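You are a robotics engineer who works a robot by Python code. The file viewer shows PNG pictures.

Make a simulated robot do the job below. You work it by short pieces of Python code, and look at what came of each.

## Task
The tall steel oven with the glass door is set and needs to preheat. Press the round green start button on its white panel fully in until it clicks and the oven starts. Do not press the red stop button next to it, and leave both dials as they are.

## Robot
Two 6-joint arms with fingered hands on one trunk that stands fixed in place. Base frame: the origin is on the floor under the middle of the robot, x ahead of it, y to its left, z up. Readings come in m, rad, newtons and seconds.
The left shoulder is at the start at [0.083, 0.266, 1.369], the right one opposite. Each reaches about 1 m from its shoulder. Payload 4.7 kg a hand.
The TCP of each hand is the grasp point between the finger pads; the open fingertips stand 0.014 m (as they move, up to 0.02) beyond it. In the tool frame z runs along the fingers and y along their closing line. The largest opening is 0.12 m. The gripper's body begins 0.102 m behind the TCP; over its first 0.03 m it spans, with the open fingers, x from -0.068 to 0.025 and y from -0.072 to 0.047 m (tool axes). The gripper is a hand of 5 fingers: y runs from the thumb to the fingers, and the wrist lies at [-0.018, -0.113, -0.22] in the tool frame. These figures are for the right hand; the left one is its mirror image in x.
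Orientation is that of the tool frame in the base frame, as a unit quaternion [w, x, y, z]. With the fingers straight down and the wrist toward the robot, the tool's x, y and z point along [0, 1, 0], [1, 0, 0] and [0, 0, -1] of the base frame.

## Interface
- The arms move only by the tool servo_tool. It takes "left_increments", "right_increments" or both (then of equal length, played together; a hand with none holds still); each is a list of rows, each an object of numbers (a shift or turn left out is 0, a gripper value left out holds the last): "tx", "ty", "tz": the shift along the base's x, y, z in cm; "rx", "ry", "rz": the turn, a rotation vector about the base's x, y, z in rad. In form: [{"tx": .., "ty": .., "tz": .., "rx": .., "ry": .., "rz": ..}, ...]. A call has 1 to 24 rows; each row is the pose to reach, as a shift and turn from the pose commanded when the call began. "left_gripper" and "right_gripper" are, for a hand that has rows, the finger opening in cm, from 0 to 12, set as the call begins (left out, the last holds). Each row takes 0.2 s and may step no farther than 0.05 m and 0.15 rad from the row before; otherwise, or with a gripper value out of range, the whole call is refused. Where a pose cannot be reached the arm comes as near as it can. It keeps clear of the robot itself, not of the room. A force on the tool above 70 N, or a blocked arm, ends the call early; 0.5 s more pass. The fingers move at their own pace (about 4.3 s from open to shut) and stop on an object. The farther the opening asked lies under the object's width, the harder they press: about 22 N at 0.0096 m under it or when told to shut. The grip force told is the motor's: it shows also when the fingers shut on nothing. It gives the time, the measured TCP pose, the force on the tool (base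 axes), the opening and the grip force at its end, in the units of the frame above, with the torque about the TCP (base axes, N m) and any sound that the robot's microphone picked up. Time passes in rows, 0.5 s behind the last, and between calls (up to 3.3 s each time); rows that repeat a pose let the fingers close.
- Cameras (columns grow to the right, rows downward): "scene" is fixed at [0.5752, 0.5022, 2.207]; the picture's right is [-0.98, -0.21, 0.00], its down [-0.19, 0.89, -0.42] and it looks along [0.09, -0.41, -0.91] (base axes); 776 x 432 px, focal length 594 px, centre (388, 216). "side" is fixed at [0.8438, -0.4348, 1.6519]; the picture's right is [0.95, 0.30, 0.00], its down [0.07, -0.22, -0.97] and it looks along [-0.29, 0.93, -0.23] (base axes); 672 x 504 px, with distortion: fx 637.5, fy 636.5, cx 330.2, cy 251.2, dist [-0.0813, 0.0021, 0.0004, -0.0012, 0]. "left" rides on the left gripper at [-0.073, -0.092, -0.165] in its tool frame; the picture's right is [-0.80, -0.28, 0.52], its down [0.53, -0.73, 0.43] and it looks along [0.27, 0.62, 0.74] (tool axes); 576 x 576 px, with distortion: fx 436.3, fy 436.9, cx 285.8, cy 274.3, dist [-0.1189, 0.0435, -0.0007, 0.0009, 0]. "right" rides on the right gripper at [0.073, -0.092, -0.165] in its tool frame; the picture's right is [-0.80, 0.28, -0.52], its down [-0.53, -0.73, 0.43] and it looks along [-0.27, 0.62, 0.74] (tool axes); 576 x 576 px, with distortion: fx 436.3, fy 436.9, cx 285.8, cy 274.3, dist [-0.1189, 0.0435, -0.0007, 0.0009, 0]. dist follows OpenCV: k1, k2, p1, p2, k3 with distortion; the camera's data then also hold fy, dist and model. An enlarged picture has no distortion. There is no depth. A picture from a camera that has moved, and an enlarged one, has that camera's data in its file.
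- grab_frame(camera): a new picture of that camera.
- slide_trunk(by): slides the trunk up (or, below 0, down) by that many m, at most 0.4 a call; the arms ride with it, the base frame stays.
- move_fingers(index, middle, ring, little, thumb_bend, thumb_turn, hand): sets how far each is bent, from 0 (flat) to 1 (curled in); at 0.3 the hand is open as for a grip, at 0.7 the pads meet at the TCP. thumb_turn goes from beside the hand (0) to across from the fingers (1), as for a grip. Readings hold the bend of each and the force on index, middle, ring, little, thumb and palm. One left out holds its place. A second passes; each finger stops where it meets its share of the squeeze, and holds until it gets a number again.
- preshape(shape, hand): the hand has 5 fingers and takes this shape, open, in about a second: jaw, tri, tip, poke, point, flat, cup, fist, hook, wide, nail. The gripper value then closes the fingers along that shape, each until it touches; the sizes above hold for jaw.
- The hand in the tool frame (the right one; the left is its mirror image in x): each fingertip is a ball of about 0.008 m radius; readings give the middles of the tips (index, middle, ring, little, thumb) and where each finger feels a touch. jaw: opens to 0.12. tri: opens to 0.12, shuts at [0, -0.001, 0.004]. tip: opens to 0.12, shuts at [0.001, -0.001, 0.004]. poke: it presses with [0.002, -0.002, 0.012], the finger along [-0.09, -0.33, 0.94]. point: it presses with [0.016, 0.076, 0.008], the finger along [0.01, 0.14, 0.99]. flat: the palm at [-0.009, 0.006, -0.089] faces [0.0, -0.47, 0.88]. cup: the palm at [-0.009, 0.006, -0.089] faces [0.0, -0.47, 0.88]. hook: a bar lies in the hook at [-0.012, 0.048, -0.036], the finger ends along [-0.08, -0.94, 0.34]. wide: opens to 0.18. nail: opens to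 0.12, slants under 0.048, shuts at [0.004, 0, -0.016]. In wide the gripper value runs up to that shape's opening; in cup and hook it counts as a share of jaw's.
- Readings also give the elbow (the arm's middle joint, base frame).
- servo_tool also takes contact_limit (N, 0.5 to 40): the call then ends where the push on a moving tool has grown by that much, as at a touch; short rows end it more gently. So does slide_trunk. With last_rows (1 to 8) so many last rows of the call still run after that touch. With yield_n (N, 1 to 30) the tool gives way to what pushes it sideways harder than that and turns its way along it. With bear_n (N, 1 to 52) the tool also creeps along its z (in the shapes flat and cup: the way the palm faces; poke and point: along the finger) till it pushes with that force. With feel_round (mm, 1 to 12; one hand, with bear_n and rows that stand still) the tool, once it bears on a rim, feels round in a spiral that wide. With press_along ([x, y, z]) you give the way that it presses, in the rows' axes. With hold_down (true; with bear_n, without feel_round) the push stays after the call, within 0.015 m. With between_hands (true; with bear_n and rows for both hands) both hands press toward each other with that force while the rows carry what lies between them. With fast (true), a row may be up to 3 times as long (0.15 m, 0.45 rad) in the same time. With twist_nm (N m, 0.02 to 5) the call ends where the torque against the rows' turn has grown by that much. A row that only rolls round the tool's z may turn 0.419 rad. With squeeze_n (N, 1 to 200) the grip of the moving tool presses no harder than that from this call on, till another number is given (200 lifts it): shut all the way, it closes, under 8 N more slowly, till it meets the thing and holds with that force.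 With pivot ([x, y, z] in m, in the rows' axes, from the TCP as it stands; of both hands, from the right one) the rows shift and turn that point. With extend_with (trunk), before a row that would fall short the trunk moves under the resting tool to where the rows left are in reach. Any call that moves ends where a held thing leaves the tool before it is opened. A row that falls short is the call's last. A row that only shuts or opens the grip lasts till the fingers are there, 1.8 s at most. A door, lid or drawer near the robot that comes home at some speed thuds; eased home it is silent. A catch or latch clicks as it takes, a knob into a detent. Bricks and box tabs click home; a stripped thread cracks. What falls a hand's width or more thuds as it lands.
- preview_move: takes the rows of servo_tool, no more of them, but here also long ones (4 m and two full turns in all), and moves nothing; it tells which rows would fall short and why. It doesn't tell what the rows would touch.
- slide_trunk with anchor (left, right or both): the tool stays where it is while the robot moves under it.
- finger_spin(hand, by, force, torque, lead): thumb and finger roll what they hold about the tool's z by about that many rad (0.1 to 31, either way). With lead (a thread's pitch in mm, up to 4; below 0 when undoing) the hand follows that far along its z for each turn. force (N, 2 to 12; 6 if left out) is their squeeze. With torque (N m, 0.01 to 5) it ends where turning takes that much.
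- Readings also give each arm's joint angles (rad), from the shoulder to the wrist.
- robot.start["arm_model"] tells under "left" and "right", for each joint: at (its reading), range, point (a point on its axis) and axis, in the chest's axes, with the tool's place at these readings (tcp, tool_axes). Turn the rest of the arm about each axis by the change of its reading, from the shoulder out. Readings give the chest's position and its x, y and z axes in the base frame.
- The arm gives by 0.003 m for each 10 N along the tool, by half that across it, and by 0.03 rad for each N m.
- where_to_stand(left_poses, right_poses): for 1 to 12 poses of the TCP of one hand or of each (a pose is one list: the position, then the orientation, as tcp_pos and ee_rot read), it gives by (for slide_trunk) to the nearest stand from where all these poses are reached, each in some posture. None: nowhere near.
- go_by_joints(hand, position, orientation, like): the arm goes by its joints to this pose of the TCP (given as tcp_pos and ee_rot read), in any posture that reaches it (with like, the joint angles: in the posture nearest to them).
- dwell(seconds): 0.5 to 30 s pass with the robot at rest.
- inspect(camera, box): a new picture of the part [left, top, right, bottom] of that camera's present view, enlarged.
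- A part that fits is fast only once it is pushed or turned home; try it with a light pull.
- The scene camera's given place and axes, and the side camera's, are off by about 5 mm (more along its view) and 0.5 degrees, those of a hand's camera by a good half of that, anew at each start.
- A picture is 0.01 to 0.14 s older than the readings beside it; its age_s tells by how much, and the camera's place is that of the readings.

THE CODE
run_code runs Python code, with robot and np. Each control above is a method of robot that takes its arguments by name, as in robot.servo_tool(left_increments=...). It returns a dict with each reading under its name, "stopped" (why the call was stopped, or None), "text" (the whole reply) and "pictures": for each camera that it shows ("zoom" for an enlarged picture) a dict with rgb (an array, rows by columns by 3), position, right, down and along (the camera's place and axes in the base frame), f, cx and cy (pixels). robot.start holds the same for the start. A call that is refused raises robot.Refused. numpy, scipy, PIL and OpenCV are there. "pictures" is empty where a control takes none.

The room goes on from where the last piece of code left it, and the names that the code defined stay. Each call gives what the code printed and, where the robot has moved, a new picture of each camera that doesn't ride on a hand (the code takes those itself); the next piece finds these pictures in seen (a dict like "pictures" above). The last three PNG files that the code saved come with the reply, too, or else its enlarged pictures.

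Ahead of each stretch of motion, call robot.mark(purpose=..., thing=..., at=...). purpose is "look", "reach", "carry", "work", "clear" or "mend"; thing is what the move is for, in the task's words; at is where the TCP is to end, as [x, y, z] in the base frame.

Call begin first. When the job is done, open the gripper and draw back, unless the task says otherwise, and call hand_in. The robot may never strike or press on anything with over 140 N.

Request:
begin()

```text
The code runs in /workdir/runs/start0.
clock: 0.0
left_tcp_pos: [0.4596, 0.4576, 1.4173]
left_ee_rot: [-0.001, 0.707, 0.708, 0.0]
left_force: [0.4, 0.9, 0.3]
left_moment: [-0.02, 0.0, -0.02]
left_grip_width: 0.1193
left_grasp_force: 0.0
left_shape: jaw
left_bend: [0.3, 0.3, 0.3, 0.3, 0.3, 0.97]
left_finger forces: [0.0, 0.0, 0.0, 0.0, 0.0, 0.0]
left_fingertips: [[-0.0063, 0.0678, 0.0041], [0.0133, 0.0677, 0.0053], [0.0327, 0.0692, 0.0004], [0.0506, 0.067, -0.0215], [0.0001, -0.0693, 0.0032]]
left_joint angles: [0.648, 1.885, 0.0, 2.143, 1.77, -1.417, 0.74]
left_elbow: [0.1088, 0.6651, 1.518]
right_tcp_pos: [0.7364, 0.0196, 1.6056]
right_ee_rot: [0.0, 0.707, 0.707, -0.001]
right_force: [-0.4, 0.7, 0.3]
right_moment: [0.0, 0.01, 0.01]
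right_grip_width: 0.1196
right_grasp_force: 0.2
right_shape: jaw
right_bend: [0.3, 0.3, 0.3, 0.3, 0.3, 0.97]
right_finger forces: [0.1, 0.0, 0.0, 0.1, 0.0, 0.0]
right_fingertips: [[0.0068, 0.0684, 0.0044], [-0.0138, 0.0685, 0.0054], [-0.033, 0.0692, 0.0002], [-0.0507, 0.0669, -0.0219], [-0.0003, -0.0692, 0.0028]]
right_joint angles: [2.005, 0.133, 0.0, 0.723, 0.218, -2.012, 0.445]
right_elbow: [0.4562, -0.1298, 1.5699]
trunk travel left (down, up): [-0.841, 0.099]
chest position: [0.0058, 0.0044, 1.3649]
chest axes: [[1.0, 0.0004, -0.0039], [-0.0004, 1.0, -0.0025], [0.0039, 0.0025, 1.0]]
at 0 s; pictures: scene, side
```

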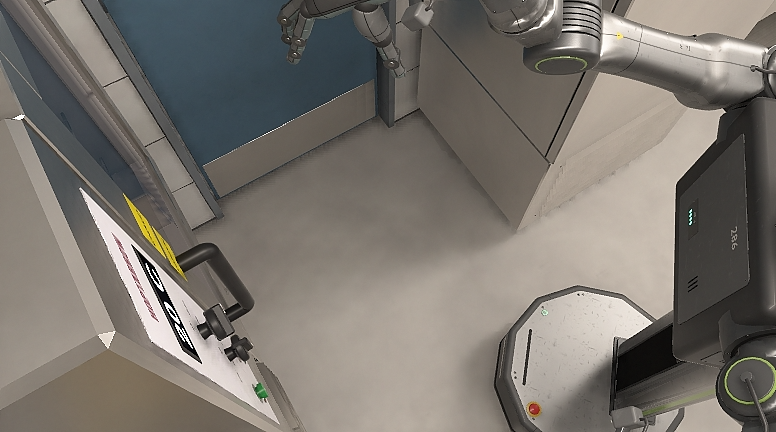

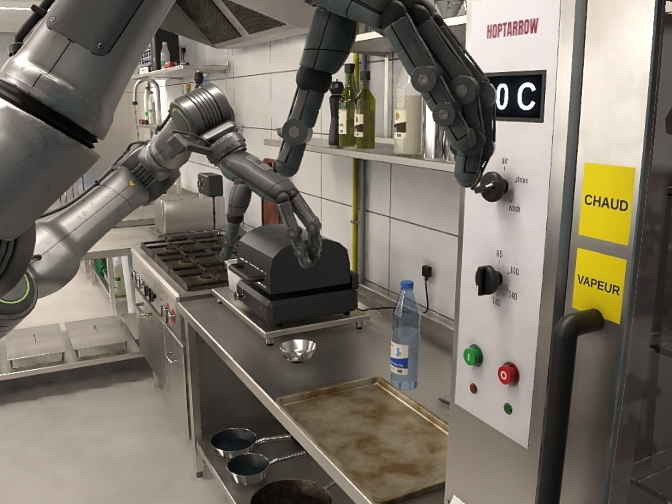

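```python
from PIL import Image
print(robot.start.keys())
for k,v in robot.start['pictures'].items():
    print(k,{a:b for a,b in v.items() if a!='rgb'})
print(robot.start['arm_model'])
a=robot.inspect(camera='side',box=[440,320,552,432]); za=a['pictures']['zoom']
print({k:v for k,v in za.items() if k!='rgb'}, za['rgb'].shape)
b=robot.inspect(camera='scene',box=[190,300,320,430]); zb=b['pictures']['zoom']
print({k:v for k,v in zb.items() if k!='rgb'}, zb['rgb'].shape)
Image.fromarray(za['rgb']).save('za.png');Image.fromarray(zb['rgb']).save('zb.png')
```

```text
dict_keys(['stopped', 'text', 'clock', 'left_tcp_pos', 'left_ee_rot', 'left_force', 'left_moment', 'left_grip_width', 'left_grasp_force', 'left_shape', 'left_bend', 'left_finger forces', 'left_fingertips', 'left_joint angles', 'left_elbow', 'right_tcp_pos', 'right_ee_rot', 'right_force', 'right_moment', 'right_grip_width', 'right_grasp_force', 'right_shape', 'right_bend', 'right_finger forces', 'right_fingertips', 'right_joint angles', 'right_elbow', 'trunk travel left (down, up)', 'chest position', 'chest axes', 'pictures', 'arm_model'])
scene {'position': array([0.5752, 0.5022, 2.207 ]), 'right': array([-0.9786, -0.2059,  0.    ]), 'down': array([-0.1865,  0.8864, -0.4237]), 'along': array([ 0.0873, -0.4146, -0.9058]), 'f': 593.5, 'cx': 388.0, 'cy': 216.0, 'age_s': 0.092}
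right {'position': array([0.6452, 0.0932, 1.7717]), 'right': array([ 0.2794, -0.8036,  0.5256]), 'down': array([-0.7327, -0.5321, -0.4241]), 'along': array([ 0.6205, -0.2666, -0.7375]), 'f': 436.3, 'cx': 285.8, 'cy': 274.3, 'fy': 436.9, 'dist': array([-0.1189,  0.0435, -0.0007,  0.0009,  0.    ]), 'model': 'radial', 'age_s': 0.043}
left {'position': array([0.3671, 0.3837, 1.5836]), 'right': array([-0.2795, -0.8049, -0.5235]), 'down': array([-0.7339,  0.5307, -0.424 ]), 'along': array([ 0.619 ,  0.2657, -0.7391]), 'f': 436.3, 'cx': 285.8, 'cy': 274.3, 'fy': 436.9, 'dist': array([-0.1189,  0.0435, -0.0007,  0.0009,  0.    ]), 'model': 'radial', 'age_s': 0.04}
side {'position': array([ 0.8438, -0.4348,  1.6519]), 'right': array([0.9547, 0.2976, 0.    ]), 'down': array([ 0.0679, -0.2178, -0.9736]), 'along': array([-0.2898,  0.9295, -0.2281]), 'f': 637.5, 'cx': 330.2, 'cy': 251.2, 'fy': 636.5, 'dist': array([-0.0813,  0.0021,  0.0004, -0.0012,  0.    ]), 'model': 'radial', 'age_s': 0.033}
{'left': {'at': [0.64734, 1.88408, 0.0, 2.14396, 1.76994, -1.41773, 0.73932], 'range': [[-1.15192, 2.96706], [-0.40143, 2.56563], [0.0, 0.0], [0.03491, 2.51327], [-2.86234, 2.86234], [-2.00713, 2.00713], [-3.00197, 3.00197]], 'point': [[0.0647, 0.1878, 0.0011], [0.0782, 0.262, 0.0056], [0.077, 0.3839, 0.0451], [0.1, 0.6624, 0.1559], [0.184, 0.6156, 0.2077], [0.3333, 0.4677, 0.2785], [0.3666, 0.4679, 0.2348]], 'axis': [[0.0011, -0.9546, -0.2979], [0.7954, -0.1797, 0.5788], [0.0, 0.0, 0.0], [0.606, 0.2504, -0.7551], [-0.6733, 0.6669, -0.3192], [-0.5351, -0.7375, -0.412], [-0.6068, -0.0036, 0.7948]], 'slides': [False, False, False, False, False, False, False], 'tcp': [0.4481, 0.4508, 0.0588], 'tool_axes': [[-0.0005, 1.0, 0.0042], [1.0, 0.0005, 0.0063], [0.0063, 0.0042, -1.0]]}, 'right': {'at':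 [2.00573, 0.13334, 0.0, 0.72187, 0.21817, -2.01167, 0.44488], 'range': [[-1.15192, 2.96706], [-0.40143, 2.56563], [0.0, 0.0], [0.03491, 2.51327], [-2.86234, 2.86234], [-2.00713, 2.00713], [-3.00197, 3.00197]], 'point': [[0.0647, -0.1947, 0.0001], [0.0849, -0.261, 0.0303], [0.1993, -0.2251, 0.0754], [0.4524, -0.1327, 0.2087], [0.5225, -0.0928, 0.2824], [0.6089, -0.0072, 0.4678], [0.6423, -0.0071, 0.4241]], 'axis': [[-0.0011, -0.9561, 0.2931], [0.4247, -0.2658, -0.8654], [0.0, 0.0, 0.0], [0.149, -0.9224, 0.3564], [0.3896, 0.3861, 0.8361], [0.3422, -0.9036, 0.2578], [0.607, 0.0031, -0.7947]], 'slides': [False, False, False, False, False, False, False], 'tcp': [0.7237, 0.0115, 0.2483], 'tool_axes': [[-0.0002, 1.0, 0.0038], [1.0, 0.0002, 0.0065], [0.0065, 0.0038, -1.0]]}}
{'position': array([ 0.8438, -0.4348,  1.6519]), 'right': array([0.9547, 0.2976, 0.    ]), 'down': array([ 0.0679, -0.2178, -0.9736]), 'along': array([-0.2898,  0.9295, -0.2281]), 'f': 2799.8, 'cx': -402.3, 'cy': -303.9, 'age_s': 0.033} (506, 672, 3)
{'position': array([0.5752, 0.5022, 2.207 ]), 'right': array([-0.9786, -0.2059,  0.    ]), 'down': array([-0.1865,  0.8864, -0.4237]), 'along': array([ 0.0873, -0.4146, -0.9058]), 'f': 1972.1, 'cx': 830.0, 'cy': -279.1, 'age_s': 0.092} (432, 776, 3)
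at 0 s; pictures: za.png, zb.png
```

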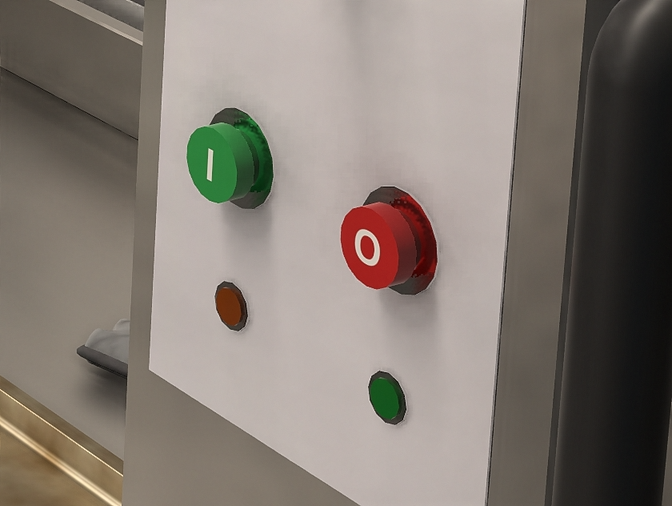

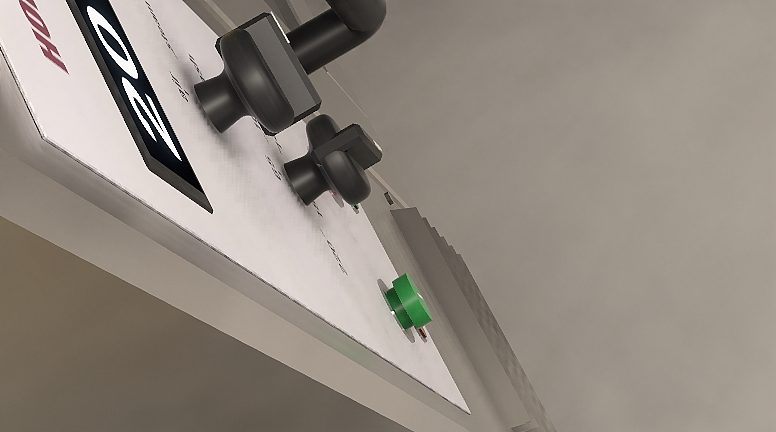

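```python
P=robot.start['pictures']
Image.fromarray(np.hstack([P['left']['rgb'],P['right']['rgb']])).save('hands.png')
zs=robot.inspect(camera='side',box=[400,0,672,504])['pictures']['zoom']
zc=robot.inspect(camera='scene',box=[60,170,320,432])['pictures']['zoom']
Image.fromarray(zs['rgb']).save('zs.png');Image.fromarray(zc['rgb']).save('zc.png')
for z in (zs,zc): print({k:v for k,v in z.items() if k!='rgb'}, z['rgb'].shape)
```

```text
{'position': array([ 0.8438, -0.4348,  1.6519]), 'right': array([0.9547, 0.2976, 0.    ]), 'down': array([ 0.0679, -0.2178, -0.9736]), 'along': array([-0.2898,  0.9295, -0.2281]), 'f': 613.0, 'cx': 324.9, 'cy': 252.1, 'age_s': 0.033} (506, 672, 3)
{'position': array([0.5752, 0.5022, 2.207 ]), 'right': array([-0.9786, -0.2059,  0.    ]), 'down': array([-0.1865,  0.8864, -0.4237]), 'along': array([ 0.0873, -0.4146, -0.9058]), 'f': 978.5, 'cx': 639.8, 'cy': 75.8, 'age_s': 0.092} (432, 776, 3)
at 0 s; pictures: hands.png, zs.png, zc.png
```

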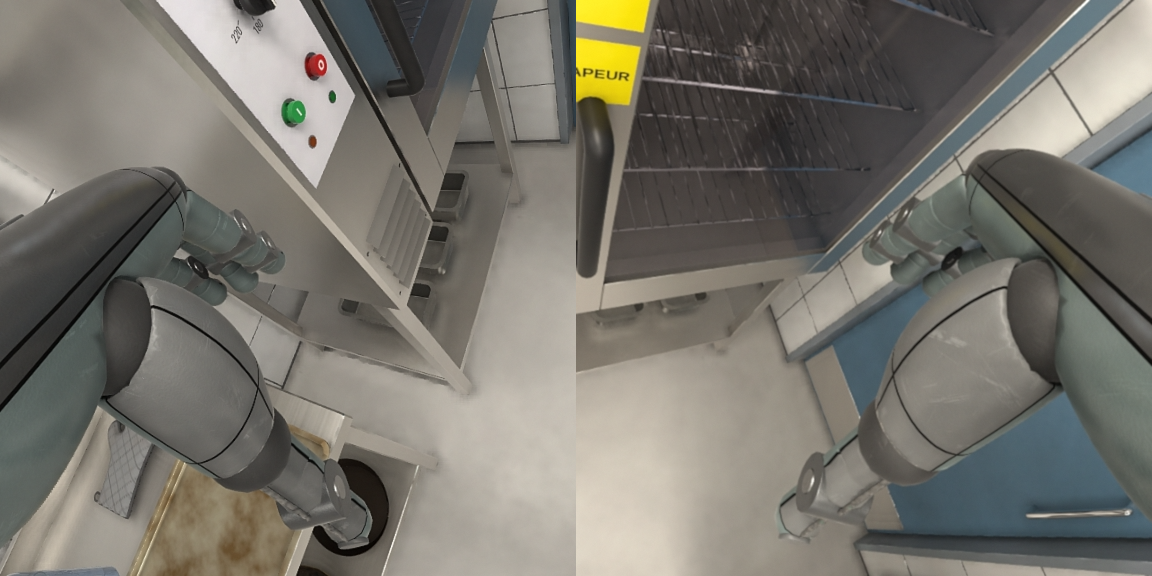

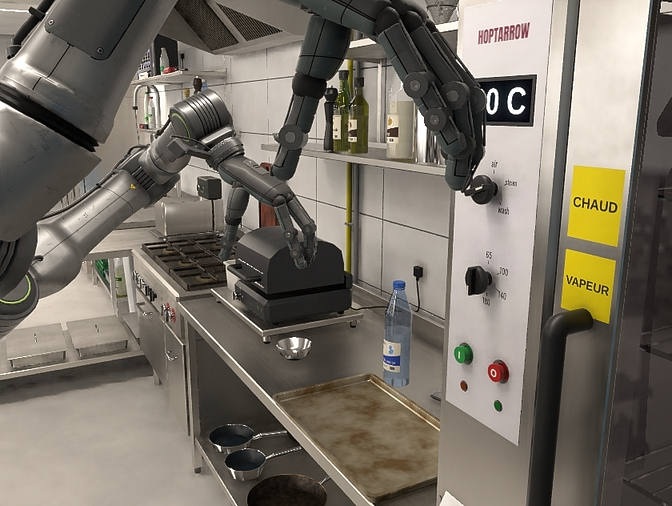

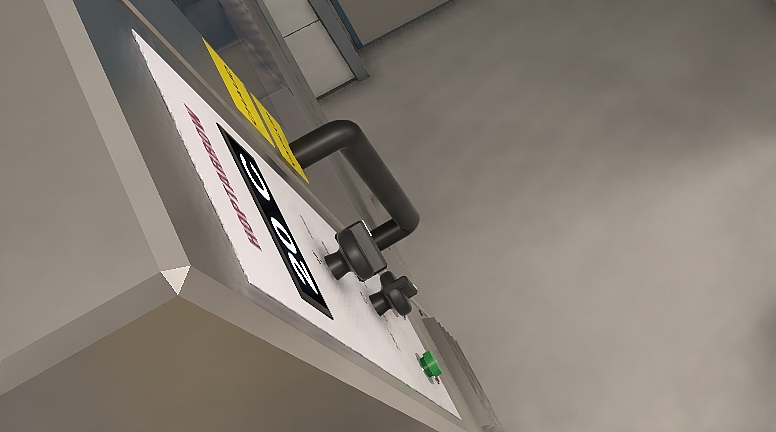

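```python
zl=robot.inspect(camera='left',box=[240,40,390,190])['pictures']['zoom']
zb2=robot.inspect(camera='scene',box=[225,360,305,432])['pictures']['zoom']
Image.fromarray(zl['rgb']).resize((1152,1152),Image.LANCZOS).save('zl.png');Image.fromarray(zb2['rgb']).save('zb2.png')
for z in (zl,zb2): print({k:v for k,v in z.items() if k!='rgb'}, z['rgb'].shape)
```

```text
{'position': array([0.3671, 0.3837, 1.5836]), 'right': array([-0.2795, -0.8049, -0.5235]), 'down': array([-0.7339,  0.5307, -0.424 ]), 'along': array([ 0.619 ,  0.2657, -0.7391]), 'f': 1587.6, 'cx': 177.7, 'cy': 883.5, 'age_s': 0.04} (576, 576, 3)
{'position': array([0.5752, 0.5022, 2.207 ]), 'right': array([-0.9786, -0.2059,  0.    ]), 'down': array([-0.1865,  0.8864, -0.4237]), 'along': array([ 0.0873, -0.4146, -0.9058]), 'f': 3560.7, 'cx': 1126.0, 'cy': -864.0, 'age_s': 0.092} (432, 776, 3)
at 0 s; pictures: zl.png, zb2.png
```

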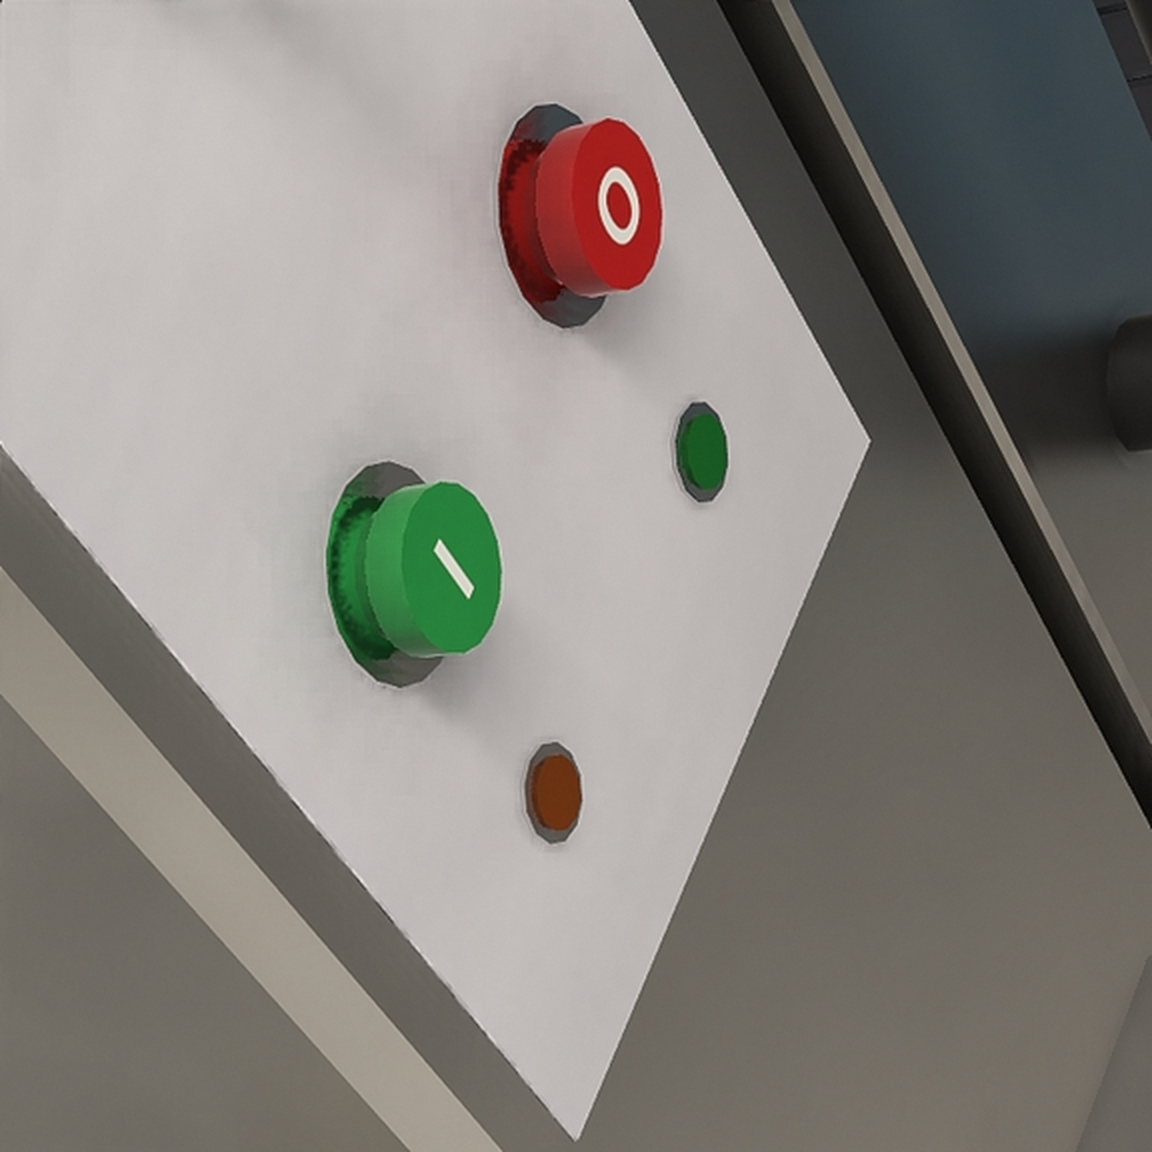

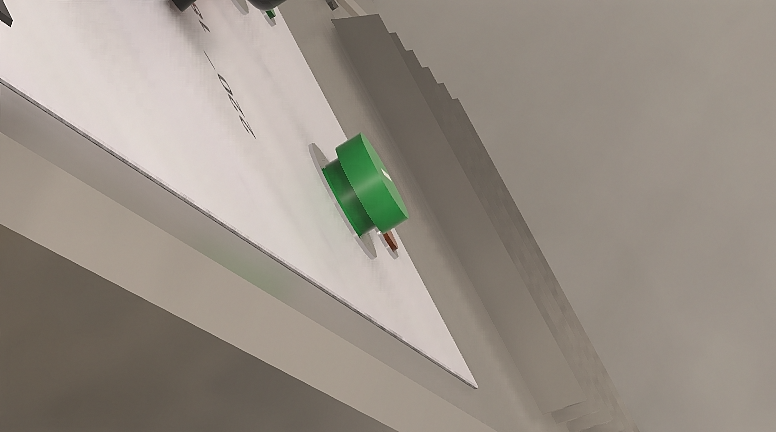

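```python
np.set_printoptions(precision=4,suppress=True)
def ray(z,u,v):
    d=z['along']+z['right']*(u-z['cx'])/z['f']+z['down']*(v-z['cy'])/z['f']
    return np.array(z['position']),d/np.linalg.norm(d)
def tri(*rs):
    A=np.zeros((3,3));b=np.zeros(3)
    for o,d in rs:
        M=np.eye(3)-np.outer(d,d);A+=M;b+=M@o
    p=np.linalg.solve(A,b)
    return p,[round(float(np.linalg.norm(np.cross(p-o,d))),4) for o,d in rs]
def proj(z,p):
    q=np.array(p)-z['position']
    return np.array([z['cx']+z['f']*(q@z['right'])/(q@z['along']),z['cy']+z['f']*(q@z['down'])/(q@z['along'])])
L=lambda u,v: ray(zl,u/2,v/2)
S=lambda u,v: ray(za,u,v)
C=lambda u,v: ray(zb2,u,v)
print('green3',tri(L(454,568),S(209.5,164),C(386,176)))
print('green LS',tri(L(454,568),S(209.5,164)))
print('green LC',tri(L(454,568),C(386,176)))
print('green SC',tri(S(209.5,164),C(386,176)))
print('red',tri(L(618,205),S(367,247)))
print('amber',tri(L(556,792),S(230,306)))
print('glamp',tri(L(704,451),S(385,398)))
print('corner BL',tri(L(577,1140),S(149,369),C(476,387)),tri(L(577,1140),S(149,369)))
print('corner BR',tri(L(870,440),ray(zs,518,446)))
print('corner TL', ray(zc,249,283),'TR',ray(zc,132,29))
# horizontal directions from horizontal lines
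def hdir(r1,r2):
    n=np.cross(r1[1],r2[1]);d=np.cross(n,[0,0,1]);d/=np.linalg.norm(d);return d,np.degrees(np.arctan2(d[1],d[0]))
print(hdir(ray(zc,249,283),ray(zc,132,29)))
print(hdir(ray(zc,190,266),ray(zc,74,0)))
print(hdir(L(577,1140),L(870,440)))
print(hdir(L(454,568),L(618,205)))
print(hdir(S(209.5,164),S(367,247)))
print(hdir(S(149,369),S(360,505)))
```

```text
green3 (array([0.7815, 0.4034, 1.308 ]), [0.0022, 0.0022, 0.0002])
green LS (array([0.7816, 0.4032, 1.3081]), [0.0022, 0.0022])
green LC (array([0.7822, 0.4029, 1.3051]), [0.0004, 0.0004])
green SC (array([0.7819, 0.4039, 1.3096]), [0.0008, 0.0008])
red (array([0.8312, 0.3545, 1.3077]), [0.0022, 0.0022])
amber (array([0.7897, 0.4109, 1.2578]), [0.0021, 0.0021])
glamp (array([0.8391, 0.362 , 1.2575]), [0.002, 0.002])
corner BL (array([0.7629, 0.4403, 1.2181]), [0.002, 0.0017, 0.0004]) (array([0.7627, 0.4399, 1.2183]), [0.0019, 0.0019])
corner BR (array([0.8688, 0.3353, 1.2174]), [0.0021, 0.0021])
corner TL (array([0.5752, 0.5022, 2.207 ]), array([ 0.3997, -0.1318, -0.9071])) TR (array([0.5752, 0.5022, 2.207 ]), array([ 0.5357, -0.3105, -0.7853]))
(array([-0.6947,  0.7193,  0.    ]), np.float64(134.0037414560223))
(array([-0.6936,  0.7203,  0.    ]), np.float64(133.9176711914762))
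(array([-0.7074,  0.7068,  0.    ]), np.float64(135.02523037168436))
(array([-0.7093,  0.7049,  0.    ]), np.float64(135.17807858462825))
(array([-0.7094,  0.7048,  0.    ]), np.float64(135.18869123981116))
(array([-0.7074,  0.7068,  0.    ]), np.float64(135.0259707134606))
at 0 s; pictures: none, as the robot has not moved
```

```python
from scipy.spatial.transform import Rotation as Rot
B=np.array([0.7818,0.4032,1.307]); n=np.array([1,1,0])/2**.5; lf=np.array([-1,1,0])/2**.5; up=np.array([0,0,1.])
def q2R(q): return Rot.from_quat([q[1],q[2],q[3],q[0]])
def R2q(R): q=R.as_quat(); return [float(q[3]),float(q[0]),float(q[1]),float(q[2])]
def pan(p): p=np.array(p)-B; return np.array([p@n,p@lf,p@up])
# other things, in panel coordinates (in, left, up)
print('dial low',pan(tri(ray(zs,471,281),ray(zc,412,286))[0]))
print('handle top',pan(tri(ray(zs,556,326),ray(zc,345,135))[0]))
p0=np.array(robot.start['left_tcp_pos']);R0=q2R(robot.start['left_ee_rot'])
tip_t=np.array([-0.016,0.076,0.008]); fal=np.array([-0.01,0.14,0.99])
def Rgoal(pitch,roll=0):
    R=Rot.from_matrix(np.c_[lf,up,n])
    return Rot.from_rotvec(n*np.radians(roll))*Rot.from_rotvec(lf*np.radians(pitch))*R
def rows_tip(p0,R0,tip1,R1,N):
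    t0=p0+R0.apply(tip_t); rv=(R1*R0.inv()).as_rotvec(); rows=[]
    for i in range(1,N+1):
        s=i/N; s=0.5*s+0.5*(3*s*s-2*s**3) if False else 3*s*s-2*s**3
        R=Rot.from_rotvec(rv*s)*R0
        p=t0+(tip1-t0)*s-R.apply(tip_t)
        d=(p-p0)*100
        rows.append(dict(tx=float(d[0]),ty=float(d[1]),tz=float(d[2]),rx=float(rv[0]*s),ry=float(rv[1]*s),rz=float(rv[2]*s)))
    return rows
AM=robot.start['arm_model']['left']; cp=np.array(robot.start['chest position']); ca=np.array(robot.start['chest axes']).T
def fk(q):
    R=Rot.identity();t=np.zeros(3);pts=[]
    for i in range(7):
        pt=np.array(AM['point'][i]);ax=np.array(AM['axis'][i])
        pts.append(cp+ca@(R.apply(pt)+t))
        Ri=Rot.from_rotvec(ax*(q[i]-AM['at'][i])); ti=pt-Ri.apply(pt)
        t=R.apply(ti)+t;R=R*Ri
    return cp+ca@(R.apply(AM['tcp'])+t),Rot.from_matrix(ca@R.as_matrix()@np.array(AM['tool_axes']).T),np.array(pts)
from scipy.optimize import least_squares
def ik(p,R,q0):
    idx=[0,1,3,4,5,6]
    def f(x):
        q=np.zeros(7);q[idx]=x;a,b,_=fk(q);return np.r_[a-p,0.3*(b*R.inv()).as_rotvec()]
    lo=np.array(AM['range'])[idx,0];hi=np.array(AM['range'])[idx,1]
    r=least_squares(f,np.clip(np.array(q0)[idx],lo+1e-4,hi-1e-4),bounds=(lo,hi));q=np.zeros(7);q[idx]=r.x
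    return q,np.linalg.norm(r.fun)
for pitch,roll in [(8,0),(18,0),(8,-30),(8,30),(8,-60),(8,60)]:
    R1=Rgoal(pitch,roll); rows=rows_tip(p0,R0,B-0.06*n,R1,24)
    print('---',pitch,roll,'turn',(R1*R0.inv()).magnitude())
    q=np.array(AM['at'])
    for i,r in enumerate(rows):
        q,e=ik(p0+np.array([r['tx'],r['ty'],r['tz']])/100,Rot.from_rotvec([r['rx'],r['ry'],r['rz']])*R0,q)
        if i%4==3: print(i,q.round(2),round(e,4),'elbow',fk(q)[2][3].round(3),'wrist',fk(q)[2][5].round(3))
    print(robot.preview_move(left_increments=rows)['text'])
```

```text
dial low [-0.0191 -0.0349  0.1227]
handle top [-0.0305 -0.188   0.111 ]
--- 8 0 turn 1.5985868594526629
3 [ 0.7   1.75  0.    2.25  1.57 -1.5   0.88] 0.0 elbow [0.141 0.676 1.479] wrist [0.338 0.45  1.611]
7 [ 0.79  1.37  0.    2.49  1.07 -1.88  1.05] 0.0 elbow [0.255 0.659 1.364] wrist [0.332 0.389 1.532]
11 [ 0.68  0.68  0.    2.51  0.01 -2.01  0.44] 0.0291 elbow [0.359 0.502 1.14 ] wrist [0.386 0.323 1.414]
15 [ 0.42  0.11  0.    2.37 -0.72 -1.23  0.22] 0.0 elbow [0.281 0.299 0.99 ] wrist [0.423 0.251 1.282]
19 [ 0.36 -0.03  0.    2.03 -1.34 -0.77  0.78] 0.0 elbow [0.251 0.243 0.975] wrist [0.5   0.216 1.187]
23 [ 0.38 -0.04  0.    1.86 -1.67 -0.76  1.14] 0.0 elbow [0.26  0.238 0.98 ] wrist [0.537 0.206 1.151]
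left hand would fall short: row 9, 10, 11, 12, 13, 14, 15, 16, 17, 18, 19, 20, 21, 22, 23, 24 (row 9: joint 2, 3 at its end (1 is at the shoulder); short by 0.004 m and 0.017 rad; another posture of the arm reaches the last pose; with extend_with the robot looks for a place from which the rows are in reach)
left fingertips at the last pose, as now bent (base frame): [[0.726, 0.363, 1.3], [0.713, 0.378, 1.3], [0.695, 0.389, 1.302], [0.667, 0.386, 1.303], [0.707, 0.354, 1.165]]
--- 18 0 turn 1.4532294396503762
3 [ 0.73  1.72  0.    2.24  1.57 -1.55  0.88] 0.0 elbow [0.152 0.677 1.47 ] wrist [0.341 0.451 1.614]
7 [ 0.82  1.35  0.    2.45  1.12 -1.92  1.05] 0.0 elbow [0.265 0.655 1.365] wrist [0.338 0.39  1.543]
11 [ 0.67  0.83  0.    2.51  0.24 -2.01  0.65] 0.0331 elbow [0.339 0.553 1.179] wrist [0.378 0.345 1.429]
15 [ 0.52  0.13  0.    2.41 -0.67 -1.47  0.17] 0.0 elbow [0.319 0.302 1.013] wrist [0.421 0.246 1.319]
19 [ 0.42 -0.06  0.    2.11 -1.12 -0.95  0.53] 0.0 elbow [0.272 0.227 0.986] wrist [0.488 0.204 1.231]
23 [ 0.42 -0.08  0.    1.97 -1.38 -0.86  0.8 ] 0.0 elbow [0.271 0.217 0.987] wrist [0.52  0.19  1.197]
left hand would fall short: row 10, 11, 12, 13, 14, 15, 16, 17, 18, 19, 20, 21, 22, 23, 24 (row 10: joint 3, 5 at its end (1 is at the shoulder); short by 0.019 m and 0.087 rad; another posture of the arm reaches the last pose; with extend_with the robot looks for a place from which the rows are in reach)
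left fingertips at the last pose, as now bent (base frame): [[0.726, 0.362, 1.301], [0.712, 0.377, 1.301], [0.695, 0.388, 1.303], [0.667, 0.386, 1.308], [0.69, 0.337, 1.171]]
--- 8 -30 turn 1.8334887738599144
3 [ 0.58  1.9   0.    2.25  1.6  -1.31  0.92] 0.0 elbow [0.103 0.666 1.521] wrist [0.335 0.452 1.608]
7 [ 0.75  1.38  0.    2.51  1.04 -1.84  1.22] 0.0018 elbow [0.245 0.663 1.364] wrist [0.327 0.388 1.521]
11 [ 0.68  0.52  0.    2.51 -0.22 -2.01  0.55] 0.0297 elbow [0.372 0.444 1.107] wrist [0.391 0.298 1.4  ]
15 [ 0.43 -0.04  0.    2.28 -0.96 -1.13  0.66] 0.0 elbow [0.276 0.237 0.988] wrist [0.448 0.216 1.266]
19 [ 0.46 -0.12  0.    1.84 -1.65 -0.95  1.44] 0.0 elbow [0.282 0.198 0.996] wrist [0.549 0.164 1.183]
23 [ 0.53 -0.11  0.    1.63 -1.86 -1.06  1.73] 0.0 elbow [0.306 0.198 1.01 ] wrist [0.595 0.148 1.155]
left hand would fall short: row 4, 5, 9, 10, 11, 12, 13, 14, 15, 16, 17, 18, 19, 20, 21, 22, 23, 24 (row 4: the arm can't take that pose from this posture; short by 0.009 m and 0.052 rad; another posture of the arm reaches the last pose; with extend_with the robot looks for a place from which the rows are in reach)
left fingertips at the last pose, as now bent (base frame): [[0.73, 0.36, 1.297], [0.718, 0.373, 1.287], [0.702, 0.382, 1.278], [0.675, 0.378, 1.27], [0.759, 0.302, 1.176]]
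--- 8 30 turn 1.4798897066489018
3 [ 0.76  1.68  0.    2.23  1.56 -1.61  0.84] 0.0 elbow [0.164 0.677 1.461] wrist [0.343 0.45  1.615]
7 [ 0.83  1.34  0.    2.44  1.11 -1.94  0.88] 0.0 elbow [0.269 0.653 1.365] wrist [0.341 0.391 1.548]
11 [ 0.7   0.87  0.    2.51  0.3  -2.01  0.39] 0.0237 elbow [0.341 0.562 1.196] wrist [0.375 0.348 1.441]
15 [ 0.48  0.3   0.    2.45 -0.47 -1.46 -0.15] 0.0 elbow [0.307 0.373 1.02 ] wrist [0.406 0.282 1.319]
19 [ 0.35  0.12  0.    2.21 -0.81 -0.85 -0.01] 0.0 elbow [0.251 0.307 0.977] wrist [0.459 0.262 1.225]
23 [ 0.33  0.09  0.    2.08 -1.05 -0.67  0.19] 0.0 elbow [0.242 0.296 0.972] wrist [0.485 0.258 1.189]
left hand would fall short: row 10, 11, 12, 13, 14, 15, 16, 17, 18, 19, 20, 21, 22, 23, 24 (row 10: joint 3, 5 at its end (1 is at the shoulder); short by 0.017 m and 0.087 rad; another posture of the arm reaches the last pose; with extend_with the robot looks for a place from which the rows are in reach)
left fingertips at the last pose, as now bent (base frame): [[0.725, 0.365, 1.306], [0.713, 0.378, 1.316], [0.698, 0.386, 1.327], [0.672, 0.381, 1.337], [0.658, 0.403, 1.192]]
--- 8 -60 turn 2.1445237425007475
3 [ 0.56  1.92  0.    2.25  1.61 -1.27  0.96] 0.0028 elbow [0.098 0.664 1.528] wrist [0.335 0.451 1.606]
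7 [ 0.71  1.41  0.    2.51  1.03 -1.78  1.37] 0.0069 elbow [0.234 0.668 1.367] wrist [0.327 0.392 1.517]
11 [ 0.67  0.41  0.    2.51 -0.34 -1.98  0.73] 0.0271 elbow [0.374 0.405 1.087] wrist [0.393 0.282 1.39 ]
15 [ 0.49 -0.13  0.    2.19 -1.12 -1.17  1.09] 0.0 elbow [0.291 0.196 1.001] wrist [0.472 0.182 1.274]
19 [ 0.6  -0.16  0.    1.7  -1.68 -1.21  1.88] 0.0 elbow [0.326 0.171 1.03 ] wrist [0.591 0.119 1.215]
23 [ 0.7  -0.14  0.    1.46 -1.79 -1.37  2.15] 0.0 elbow [0.36  0.174 1.055] wrist [0.644 0.099 1.2  ]
left hand would fall short: row 3, 4, 5, 6, 7, 9, 10, 11, 12, 13, 14, 15, 16, 17, 18, 19, 20, 21, 22, 23, 24 (row 3: the arm can't take that pose from this posture; short by 0.008 m and 0.052 rad; another posture of the arm reaches the last pose; with extend_with the robot looks for a place from which the rows are in reach)
left fingertips at the last pose, as now bent (base frame): [[0.734, 0.355, 1.296], [0.728, 0.363, 1.279], [0.716, 0.368, 1.262], [0.694, 0.359, 1.247], [0.8, 0.261, 1.222]]
--- 8 60 turn 1.5064986598870695
3 [ 0.81  1.62  0.    2.21  1.56 -1.7   0.79] 0.0 elbow [0.185 0.676 1.448] wrist [0.348 0.45  1.62 ]
7 [ 0.89  1.3   0.    2.38  1.16 -2.01  0.71] 0.0003 elbow [0.288 0.644 1.365] wrist [0.354 0.394 1.566]
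11 [ 0.74  1.01  0.    2.5   0.54 -2.01  0.28] 0.022 elbow [0.328 0.596 1.246] wrist [0.366 0.361 1.471]
15 [ 0.61  0.48  0.    2.48 -0.22 -1.74 -0.44] 0.0 elbow [0.349 0.435 1.079] wrist [0.402 0.3   1.373]
19 [ 0.44  0.3   0.    2.34 -0.42 -1.19 -0.61] 0.0 elbow [0.29  0.376 1.01 ] wrist [0.437 0.29  1.291]
23 [ 0.39  0.26  0.    2.26 -0.49 -0.97 -0.63] 0.0 elbow [0.271 0.362 0.996] wrist [0.453 0.29  1.258]
left hand would fall short: row 9, 10, 11, 12, 13, 14, 15, 16, 17, 18, 19, 20, 21, 22, 23, 24 (row 9: joint 2 at its end (1 is at the shoulder); short by 0.007 m and 0.035 rad; another posture of the arm reaches the last pose; with extend_with the robot looks for a place from which the rows are in reach)
left fingertips at the last pose, as now bent (base frame): [[0.725, 0.364, 1.312], [0.719, 0.372, 1.329], [0.709, 0.375, 1.347], [0.688, 0.365, 1.363], [0.625, 0.436, 1.25]]
at 0 s; pictures: scene, side
```

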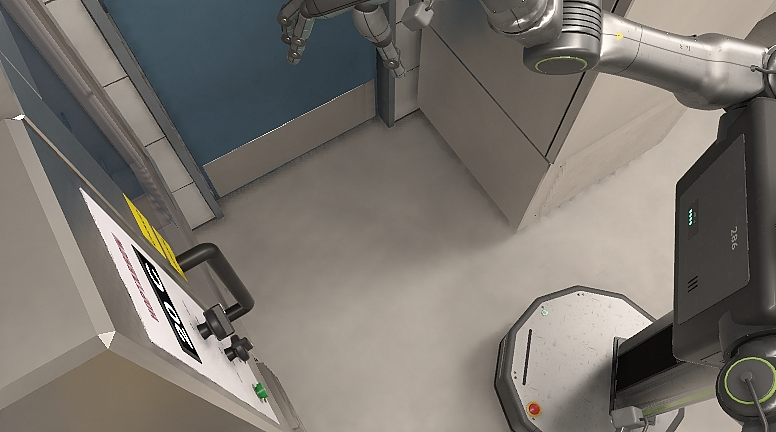

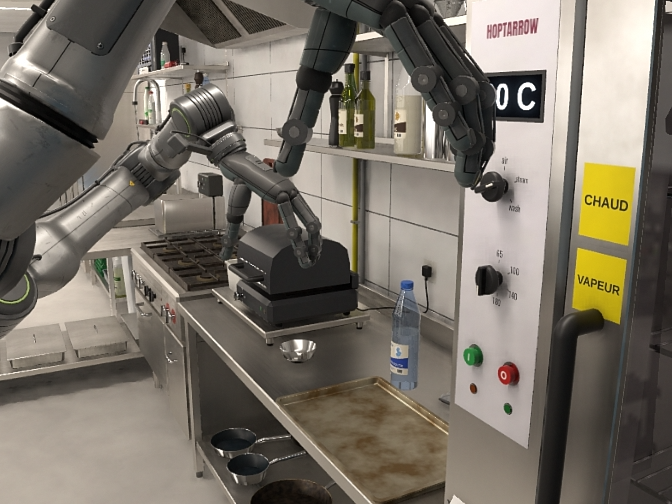

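```python
def onz(r,z): o,d=r; return o+d*(z-o[2])/d[2]
zlf=robot.inspect(camera='left',box=[0,0,576,576])['pictures']['zoom']
Image.fromarray(zlf['rgb']).resize((1152,1152),Image.LANCZOS).save('zlf.png')
for name,uv in dict(edge1=(182,303),edge2=(360,490),trayFL=(272,400),trayBL=(372,374),bottle=(396,384),grill=(265,338)).items():
    p=onz(ray(zs,*uv),0.9);print(name,p,pan(p))
hand=np.array([[x,y,z] for x in(-0.033,0.069) for y in(-0.062,0.049) for z in(-0.154,-0.014)]+[list(tip_t),[-0.073,-0.092,-0.165]])
def rows_joint(q0,q1,p0,R0,N):
    pa,Ra,_=fk(q0);rows=[];info=[]
    for i in range(1,N+1):
        s=i/N;s=3*s*s-2*s**3
        q=q0+(q1-q0)*s;p,R,pts=fk(q)
        p=p+(p0-pa)*(1-s);R=Rot.from_rotvec((R0*Ra.inv()).as_rotvec()*(1-s))*R
        d=(p-p0)*100;rv=(R*R0.inv()).as_rotvec()
        rows.append(dict(zip(['tx','ty','tz','rx','ry','rz'],map(float,np.r_[d,rv]))))
        info.append((p,R,pts))
    return rows,info
q0=np.array(AM['at'])
for pitch,roll in [(8,0),(12,15),(12,30)]:
    R1=Rgoal(pitch,roll);p1=B-0.06*n-R1.apply(tip_t)
    q1,e=ik(p1,R1,[0.38,0,0,1.9,-1.3,-0.76,0.7]);print('---',pitch,roll,q1,e)
    rows,info=rows_joint(q0,q1,p0,R0,24)
    for i,(p,R,pts) in enumerate(info):
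        if i%2: print(i,'tip',(p+R.apply(tip_t)).round(3),pan(p+R.apply(tip_t)).round(3),'max in',max(pan(h)[0] for h in p+R.apply(hand)).round(3),'elbow',pts[3].round(3),pan(pts[3]).round(3))
    print(robot.preview_move(left_increments=rows)['text'])
```

```text
edge1 [-0.3894  1.6145  0.9   ] [ 0.0284  1.6847 -0.407 ]
edge2 [0.5847 0.6348 0.9   ] [ 0.0244  0.3032 -0.407 ]
trayFL [0.266  0.9476 0.9   ] [ 0.0202  0.7497 -0.407 ]
trayBL [0.482 1.186 0.9  ] [ 0.3415  0.7656 -0.407 ]
bottle [0.5612 1.1411 0.9   ] [ 0.3658  0.6778 -0.407 ]
grill [0.0732 1.3595 0.9   ] [ 0.1752  1.1772 -0.407 ]
--- 8 0 [ 0.3837 -0.0399  0.      1.8552 -1.6731 -0.756   1.1364] 1.0970481059160336e-14
1 tip [0.554 0.447 1.409] [-0.13   0.193  0.102] max in -0.09 elbow [0.116 0.671 1.506] [-0.282  0.66   0.199]
3 tip [0.601 0.462 1.411] [-0.087  0.169  0.104] max in -0.05 elbow [0.142 0.679 1.47 ] [-0.258  0.647  0.163]
5 tip [0.664 0.481 1.414] [-0.028  0.138  0.107] max in 0.002 elbow [0.179 0.682 1.413] [-0.23   0.624  0.106]
7 tip [0.727 0.502 1.415] [0.031 0.108 0.108] max in 0.055 elbow [0.219 0.672 1.338] [-0.208  0.588  0.031]
9 tip [0.776 0.521 1.41 ] [0.079 0.087 0.103] max in 0.094 elbow [0.255 0.641 1.253] [-0.204  0.541 -0.054]
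11 tip [0.8   0.531 1.395] [0.103 0.077 0.088] max in 0.11 elbow [0.281 0.589 1.168] [-0.223  0.486 -0.139]
13 tip [0.802 0.523 1.37 ] [0.1   0.071 0.063] max in 0.1 elbow [0.293 0.519 1.094] [-0.263  0.427 -0.213]
15 tip [0.789 0.496 1.345] [0.071 0.061 0.038] max in 0.071 elbow [0.293 0.44  1.039] [-0.319  0.371 -0.268]
17 tip [0.77  0.454 1.325] [0.028 0.044 0.018] max in 0.028 elbow [0.285 0.362 1.004] [-0.38   0.322 -0.303]
19 tip [0.754 0.409 1.313] [-0.016  0.024  0.006] max in -0.016 elbow [0.273 0.297 0.986] [-0.434  0.285 -0.321]
21 tip [0.743 0.374 1.308] [-0.048  0.007  0.001] max in -0.048 elbow [0.263 0.254 0.981] [-0.472  0.261 -0.326]
23 tip [0.739 0.361 1.307] [-0.06  0.    0.  ] max in -0.06 elbow [0.26  0.238 0.98 ] [-0.486  0.253 -0.327]
every row is in reach
left fingertips at the last pose, as now bent (base frame): [[0.726, 0.363, 1.3], [0.713, 0.378, 1.3], [0.695, 0.389, 1.302], [0.667, 0.386, 1.303], [0.707, 0.354, 1.165]]
--- 12 15 [ 0.3622 -0.008   0.      2.0078 -1.3026 -0.728   0.564 ] 3.176592633432014e-10
1 tip [0.552 0.445 1.408] [-0.133  0.192  0.101] max in -0.093 elbow [0.116 0.671 1.506] [-0.282  0.66   0.199]
3 tip [0.594 0.452 1.404] [-0.098  0.167  0.097] max in -0.058 elbow [0.141 0.679 1.471] [-0.258  0.648  0.164]
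5 tip [0.651 0.459 1.4  ] [-0.053  0.132  0.093] max in -0.014 elbow [0.177 0.682 1.414] [-0.23   0.625  0.107]
7 tip [0.711 0.464 1.396] [-0.007  0.093  0.089] max in 0.029 elbow [0.216 0.673 1.34 ] [-0.21   0.591  0.033]
9 tip [0.76  0.466 1.389] [0.029 0.06  0.082] max in 0.06 elbow [0.251 0.644 1.256] [-0.205  0.546 -0.051]
11 tip [0.79  0.464 1.377] [0.049 0.037 0.07 ] max in 0.071 elbow [0.275 0.594 1.171] [-0.223  0.493 -0.136]
13 tip [0.798 0.456 1.36 ] [0.049 0.025 0.053] max in 0.061 elbow [0.287 0.527 1.097] [-0.263  0.437 -0.21 ]
15 tip [0.79  0.439 1.341] [0.031 0.019 0.034] max in 0.032 elbow [0.287 0.45  1.04 ] [-0.317  0.383 -0.267]
17 tip [0.774 0.415 1.325] [0.002 0.014 0.018] max in 0.002 elbow [0.278 0.374 1.003] [-0.377  0.336 -0.304]
19 tip [0.756 0.389 1.314] [-0.028  0.008  0.007] max in -0.028 elbow [0.266 0.311 0.984] [-0.43   0.299 -0.323]
21 tip [0.744 0.369 1.309] [-0.051  0.002  0.002] max in -0.051 elbow [0.257 0.268 0.977] [-0.467  0.276 -0.33 ]
23 tip [0.739 0.361 1.307] [-0.06 -0.   -0.  ] max in -0.06 elbow [0.253 0.253 0.976] [-0.48   0.268 -0.331]
every row is in reach
left fingertips at the last pose, as now bent (base frame): [[0.725, 0.364, 1.303], [0.712, 0.378, 1.308], [0.695, 0.388, 1.315], [0.668, 0.384, 1.322], [0.675, 0.372, 1.176]]
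--- 12 30 [ 0.3548  0.0554  0.      2.1069 -1.0107 -0.7546  0.1038] 2.937048751047423e-11
1 tip [0.55  0.443 1.407] [-0.136  0.192  0.1  ] max in -0.094 elbow [0.115 0.671 1.507] [-0.282  0.661  0.2  ]
3 tip [0.588 0.446 1.4  ] [-0.107  0.168  0.093] max in -0.064 elbow [0.14  0.678 1.472] [-0.259  0.648  0.165]
5 tip [0.64  0.447 1.391] [-0.07   0.131  0.084] max in -0.026 elbow [0.175 0.682 1.418] [-0.232  0.627  0.111]
7 tip [0.695 0.443 1.382] [-0.033  0.09   0.075] max in 0.01 elbow [0.212 0.674 1.346] [-0.211  0.594  0.039]
9 tip [0.742 0.435 1.373] [-0.005  0.051  0.066] max in 0.034 elbow [0.246 0.648 1.264] [-0.206  0.552 -0.043]
11 tip [0.774 0.426 1.362] [0.011 0.021 0.055] max in 0.043 elbow [0.27  0.602 1.181] [-0.221  0.503 -0.126]
13 tip [0.788 0.415 1.35 ] [0.012 0.004 0.043] max in 0.034 elbow [0.282 0.54  1.106] [-0.257  0.45  -0.201]
15 tip [0.785 0.403 1.336] [ 0.002 -0.002  0.029] max in 0.01 elbow [0.283 0.468 1.048] [-0.307  0.399 -0.259]
17 tip [0.772 0.389 1.324] [-0.017 -0.003  0.017] max in -0.017 elbow [0.275 0.397 1.009] [-0.363  0.353 -0.298]
19 tip [0.756 0.376 1.314] [-0.037 -0.002  0.007] max in -0.037 elbow [0.265 0.336 0.987] [-0.413  0.318 -0.32 ]
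21 tip [0.744 0.365 1.309] [-0.054 -0.     0.002] max in -0.054 elbow [0.256 0.295 0.978] [-0.448  0.295 -0.329]
23 tip [0.739 0.361 1.307] [-0.06  0.   -0.  ] max in -0.06 elbow [0.253 0.28  0.976] [-0.461  0.287 -0.331]
every row is in reach
left fingertips at the last pose, as now bent (base frame): [[0.724, 0.364, 1.306], [0.713, 0.377, 1.316], [0.698, 0.386, 1.328], [0.672, 0.38, 1.339], [0.652, 0.395, 1.194]]
at 0 s; pictures: scene, side, zlf.png
```

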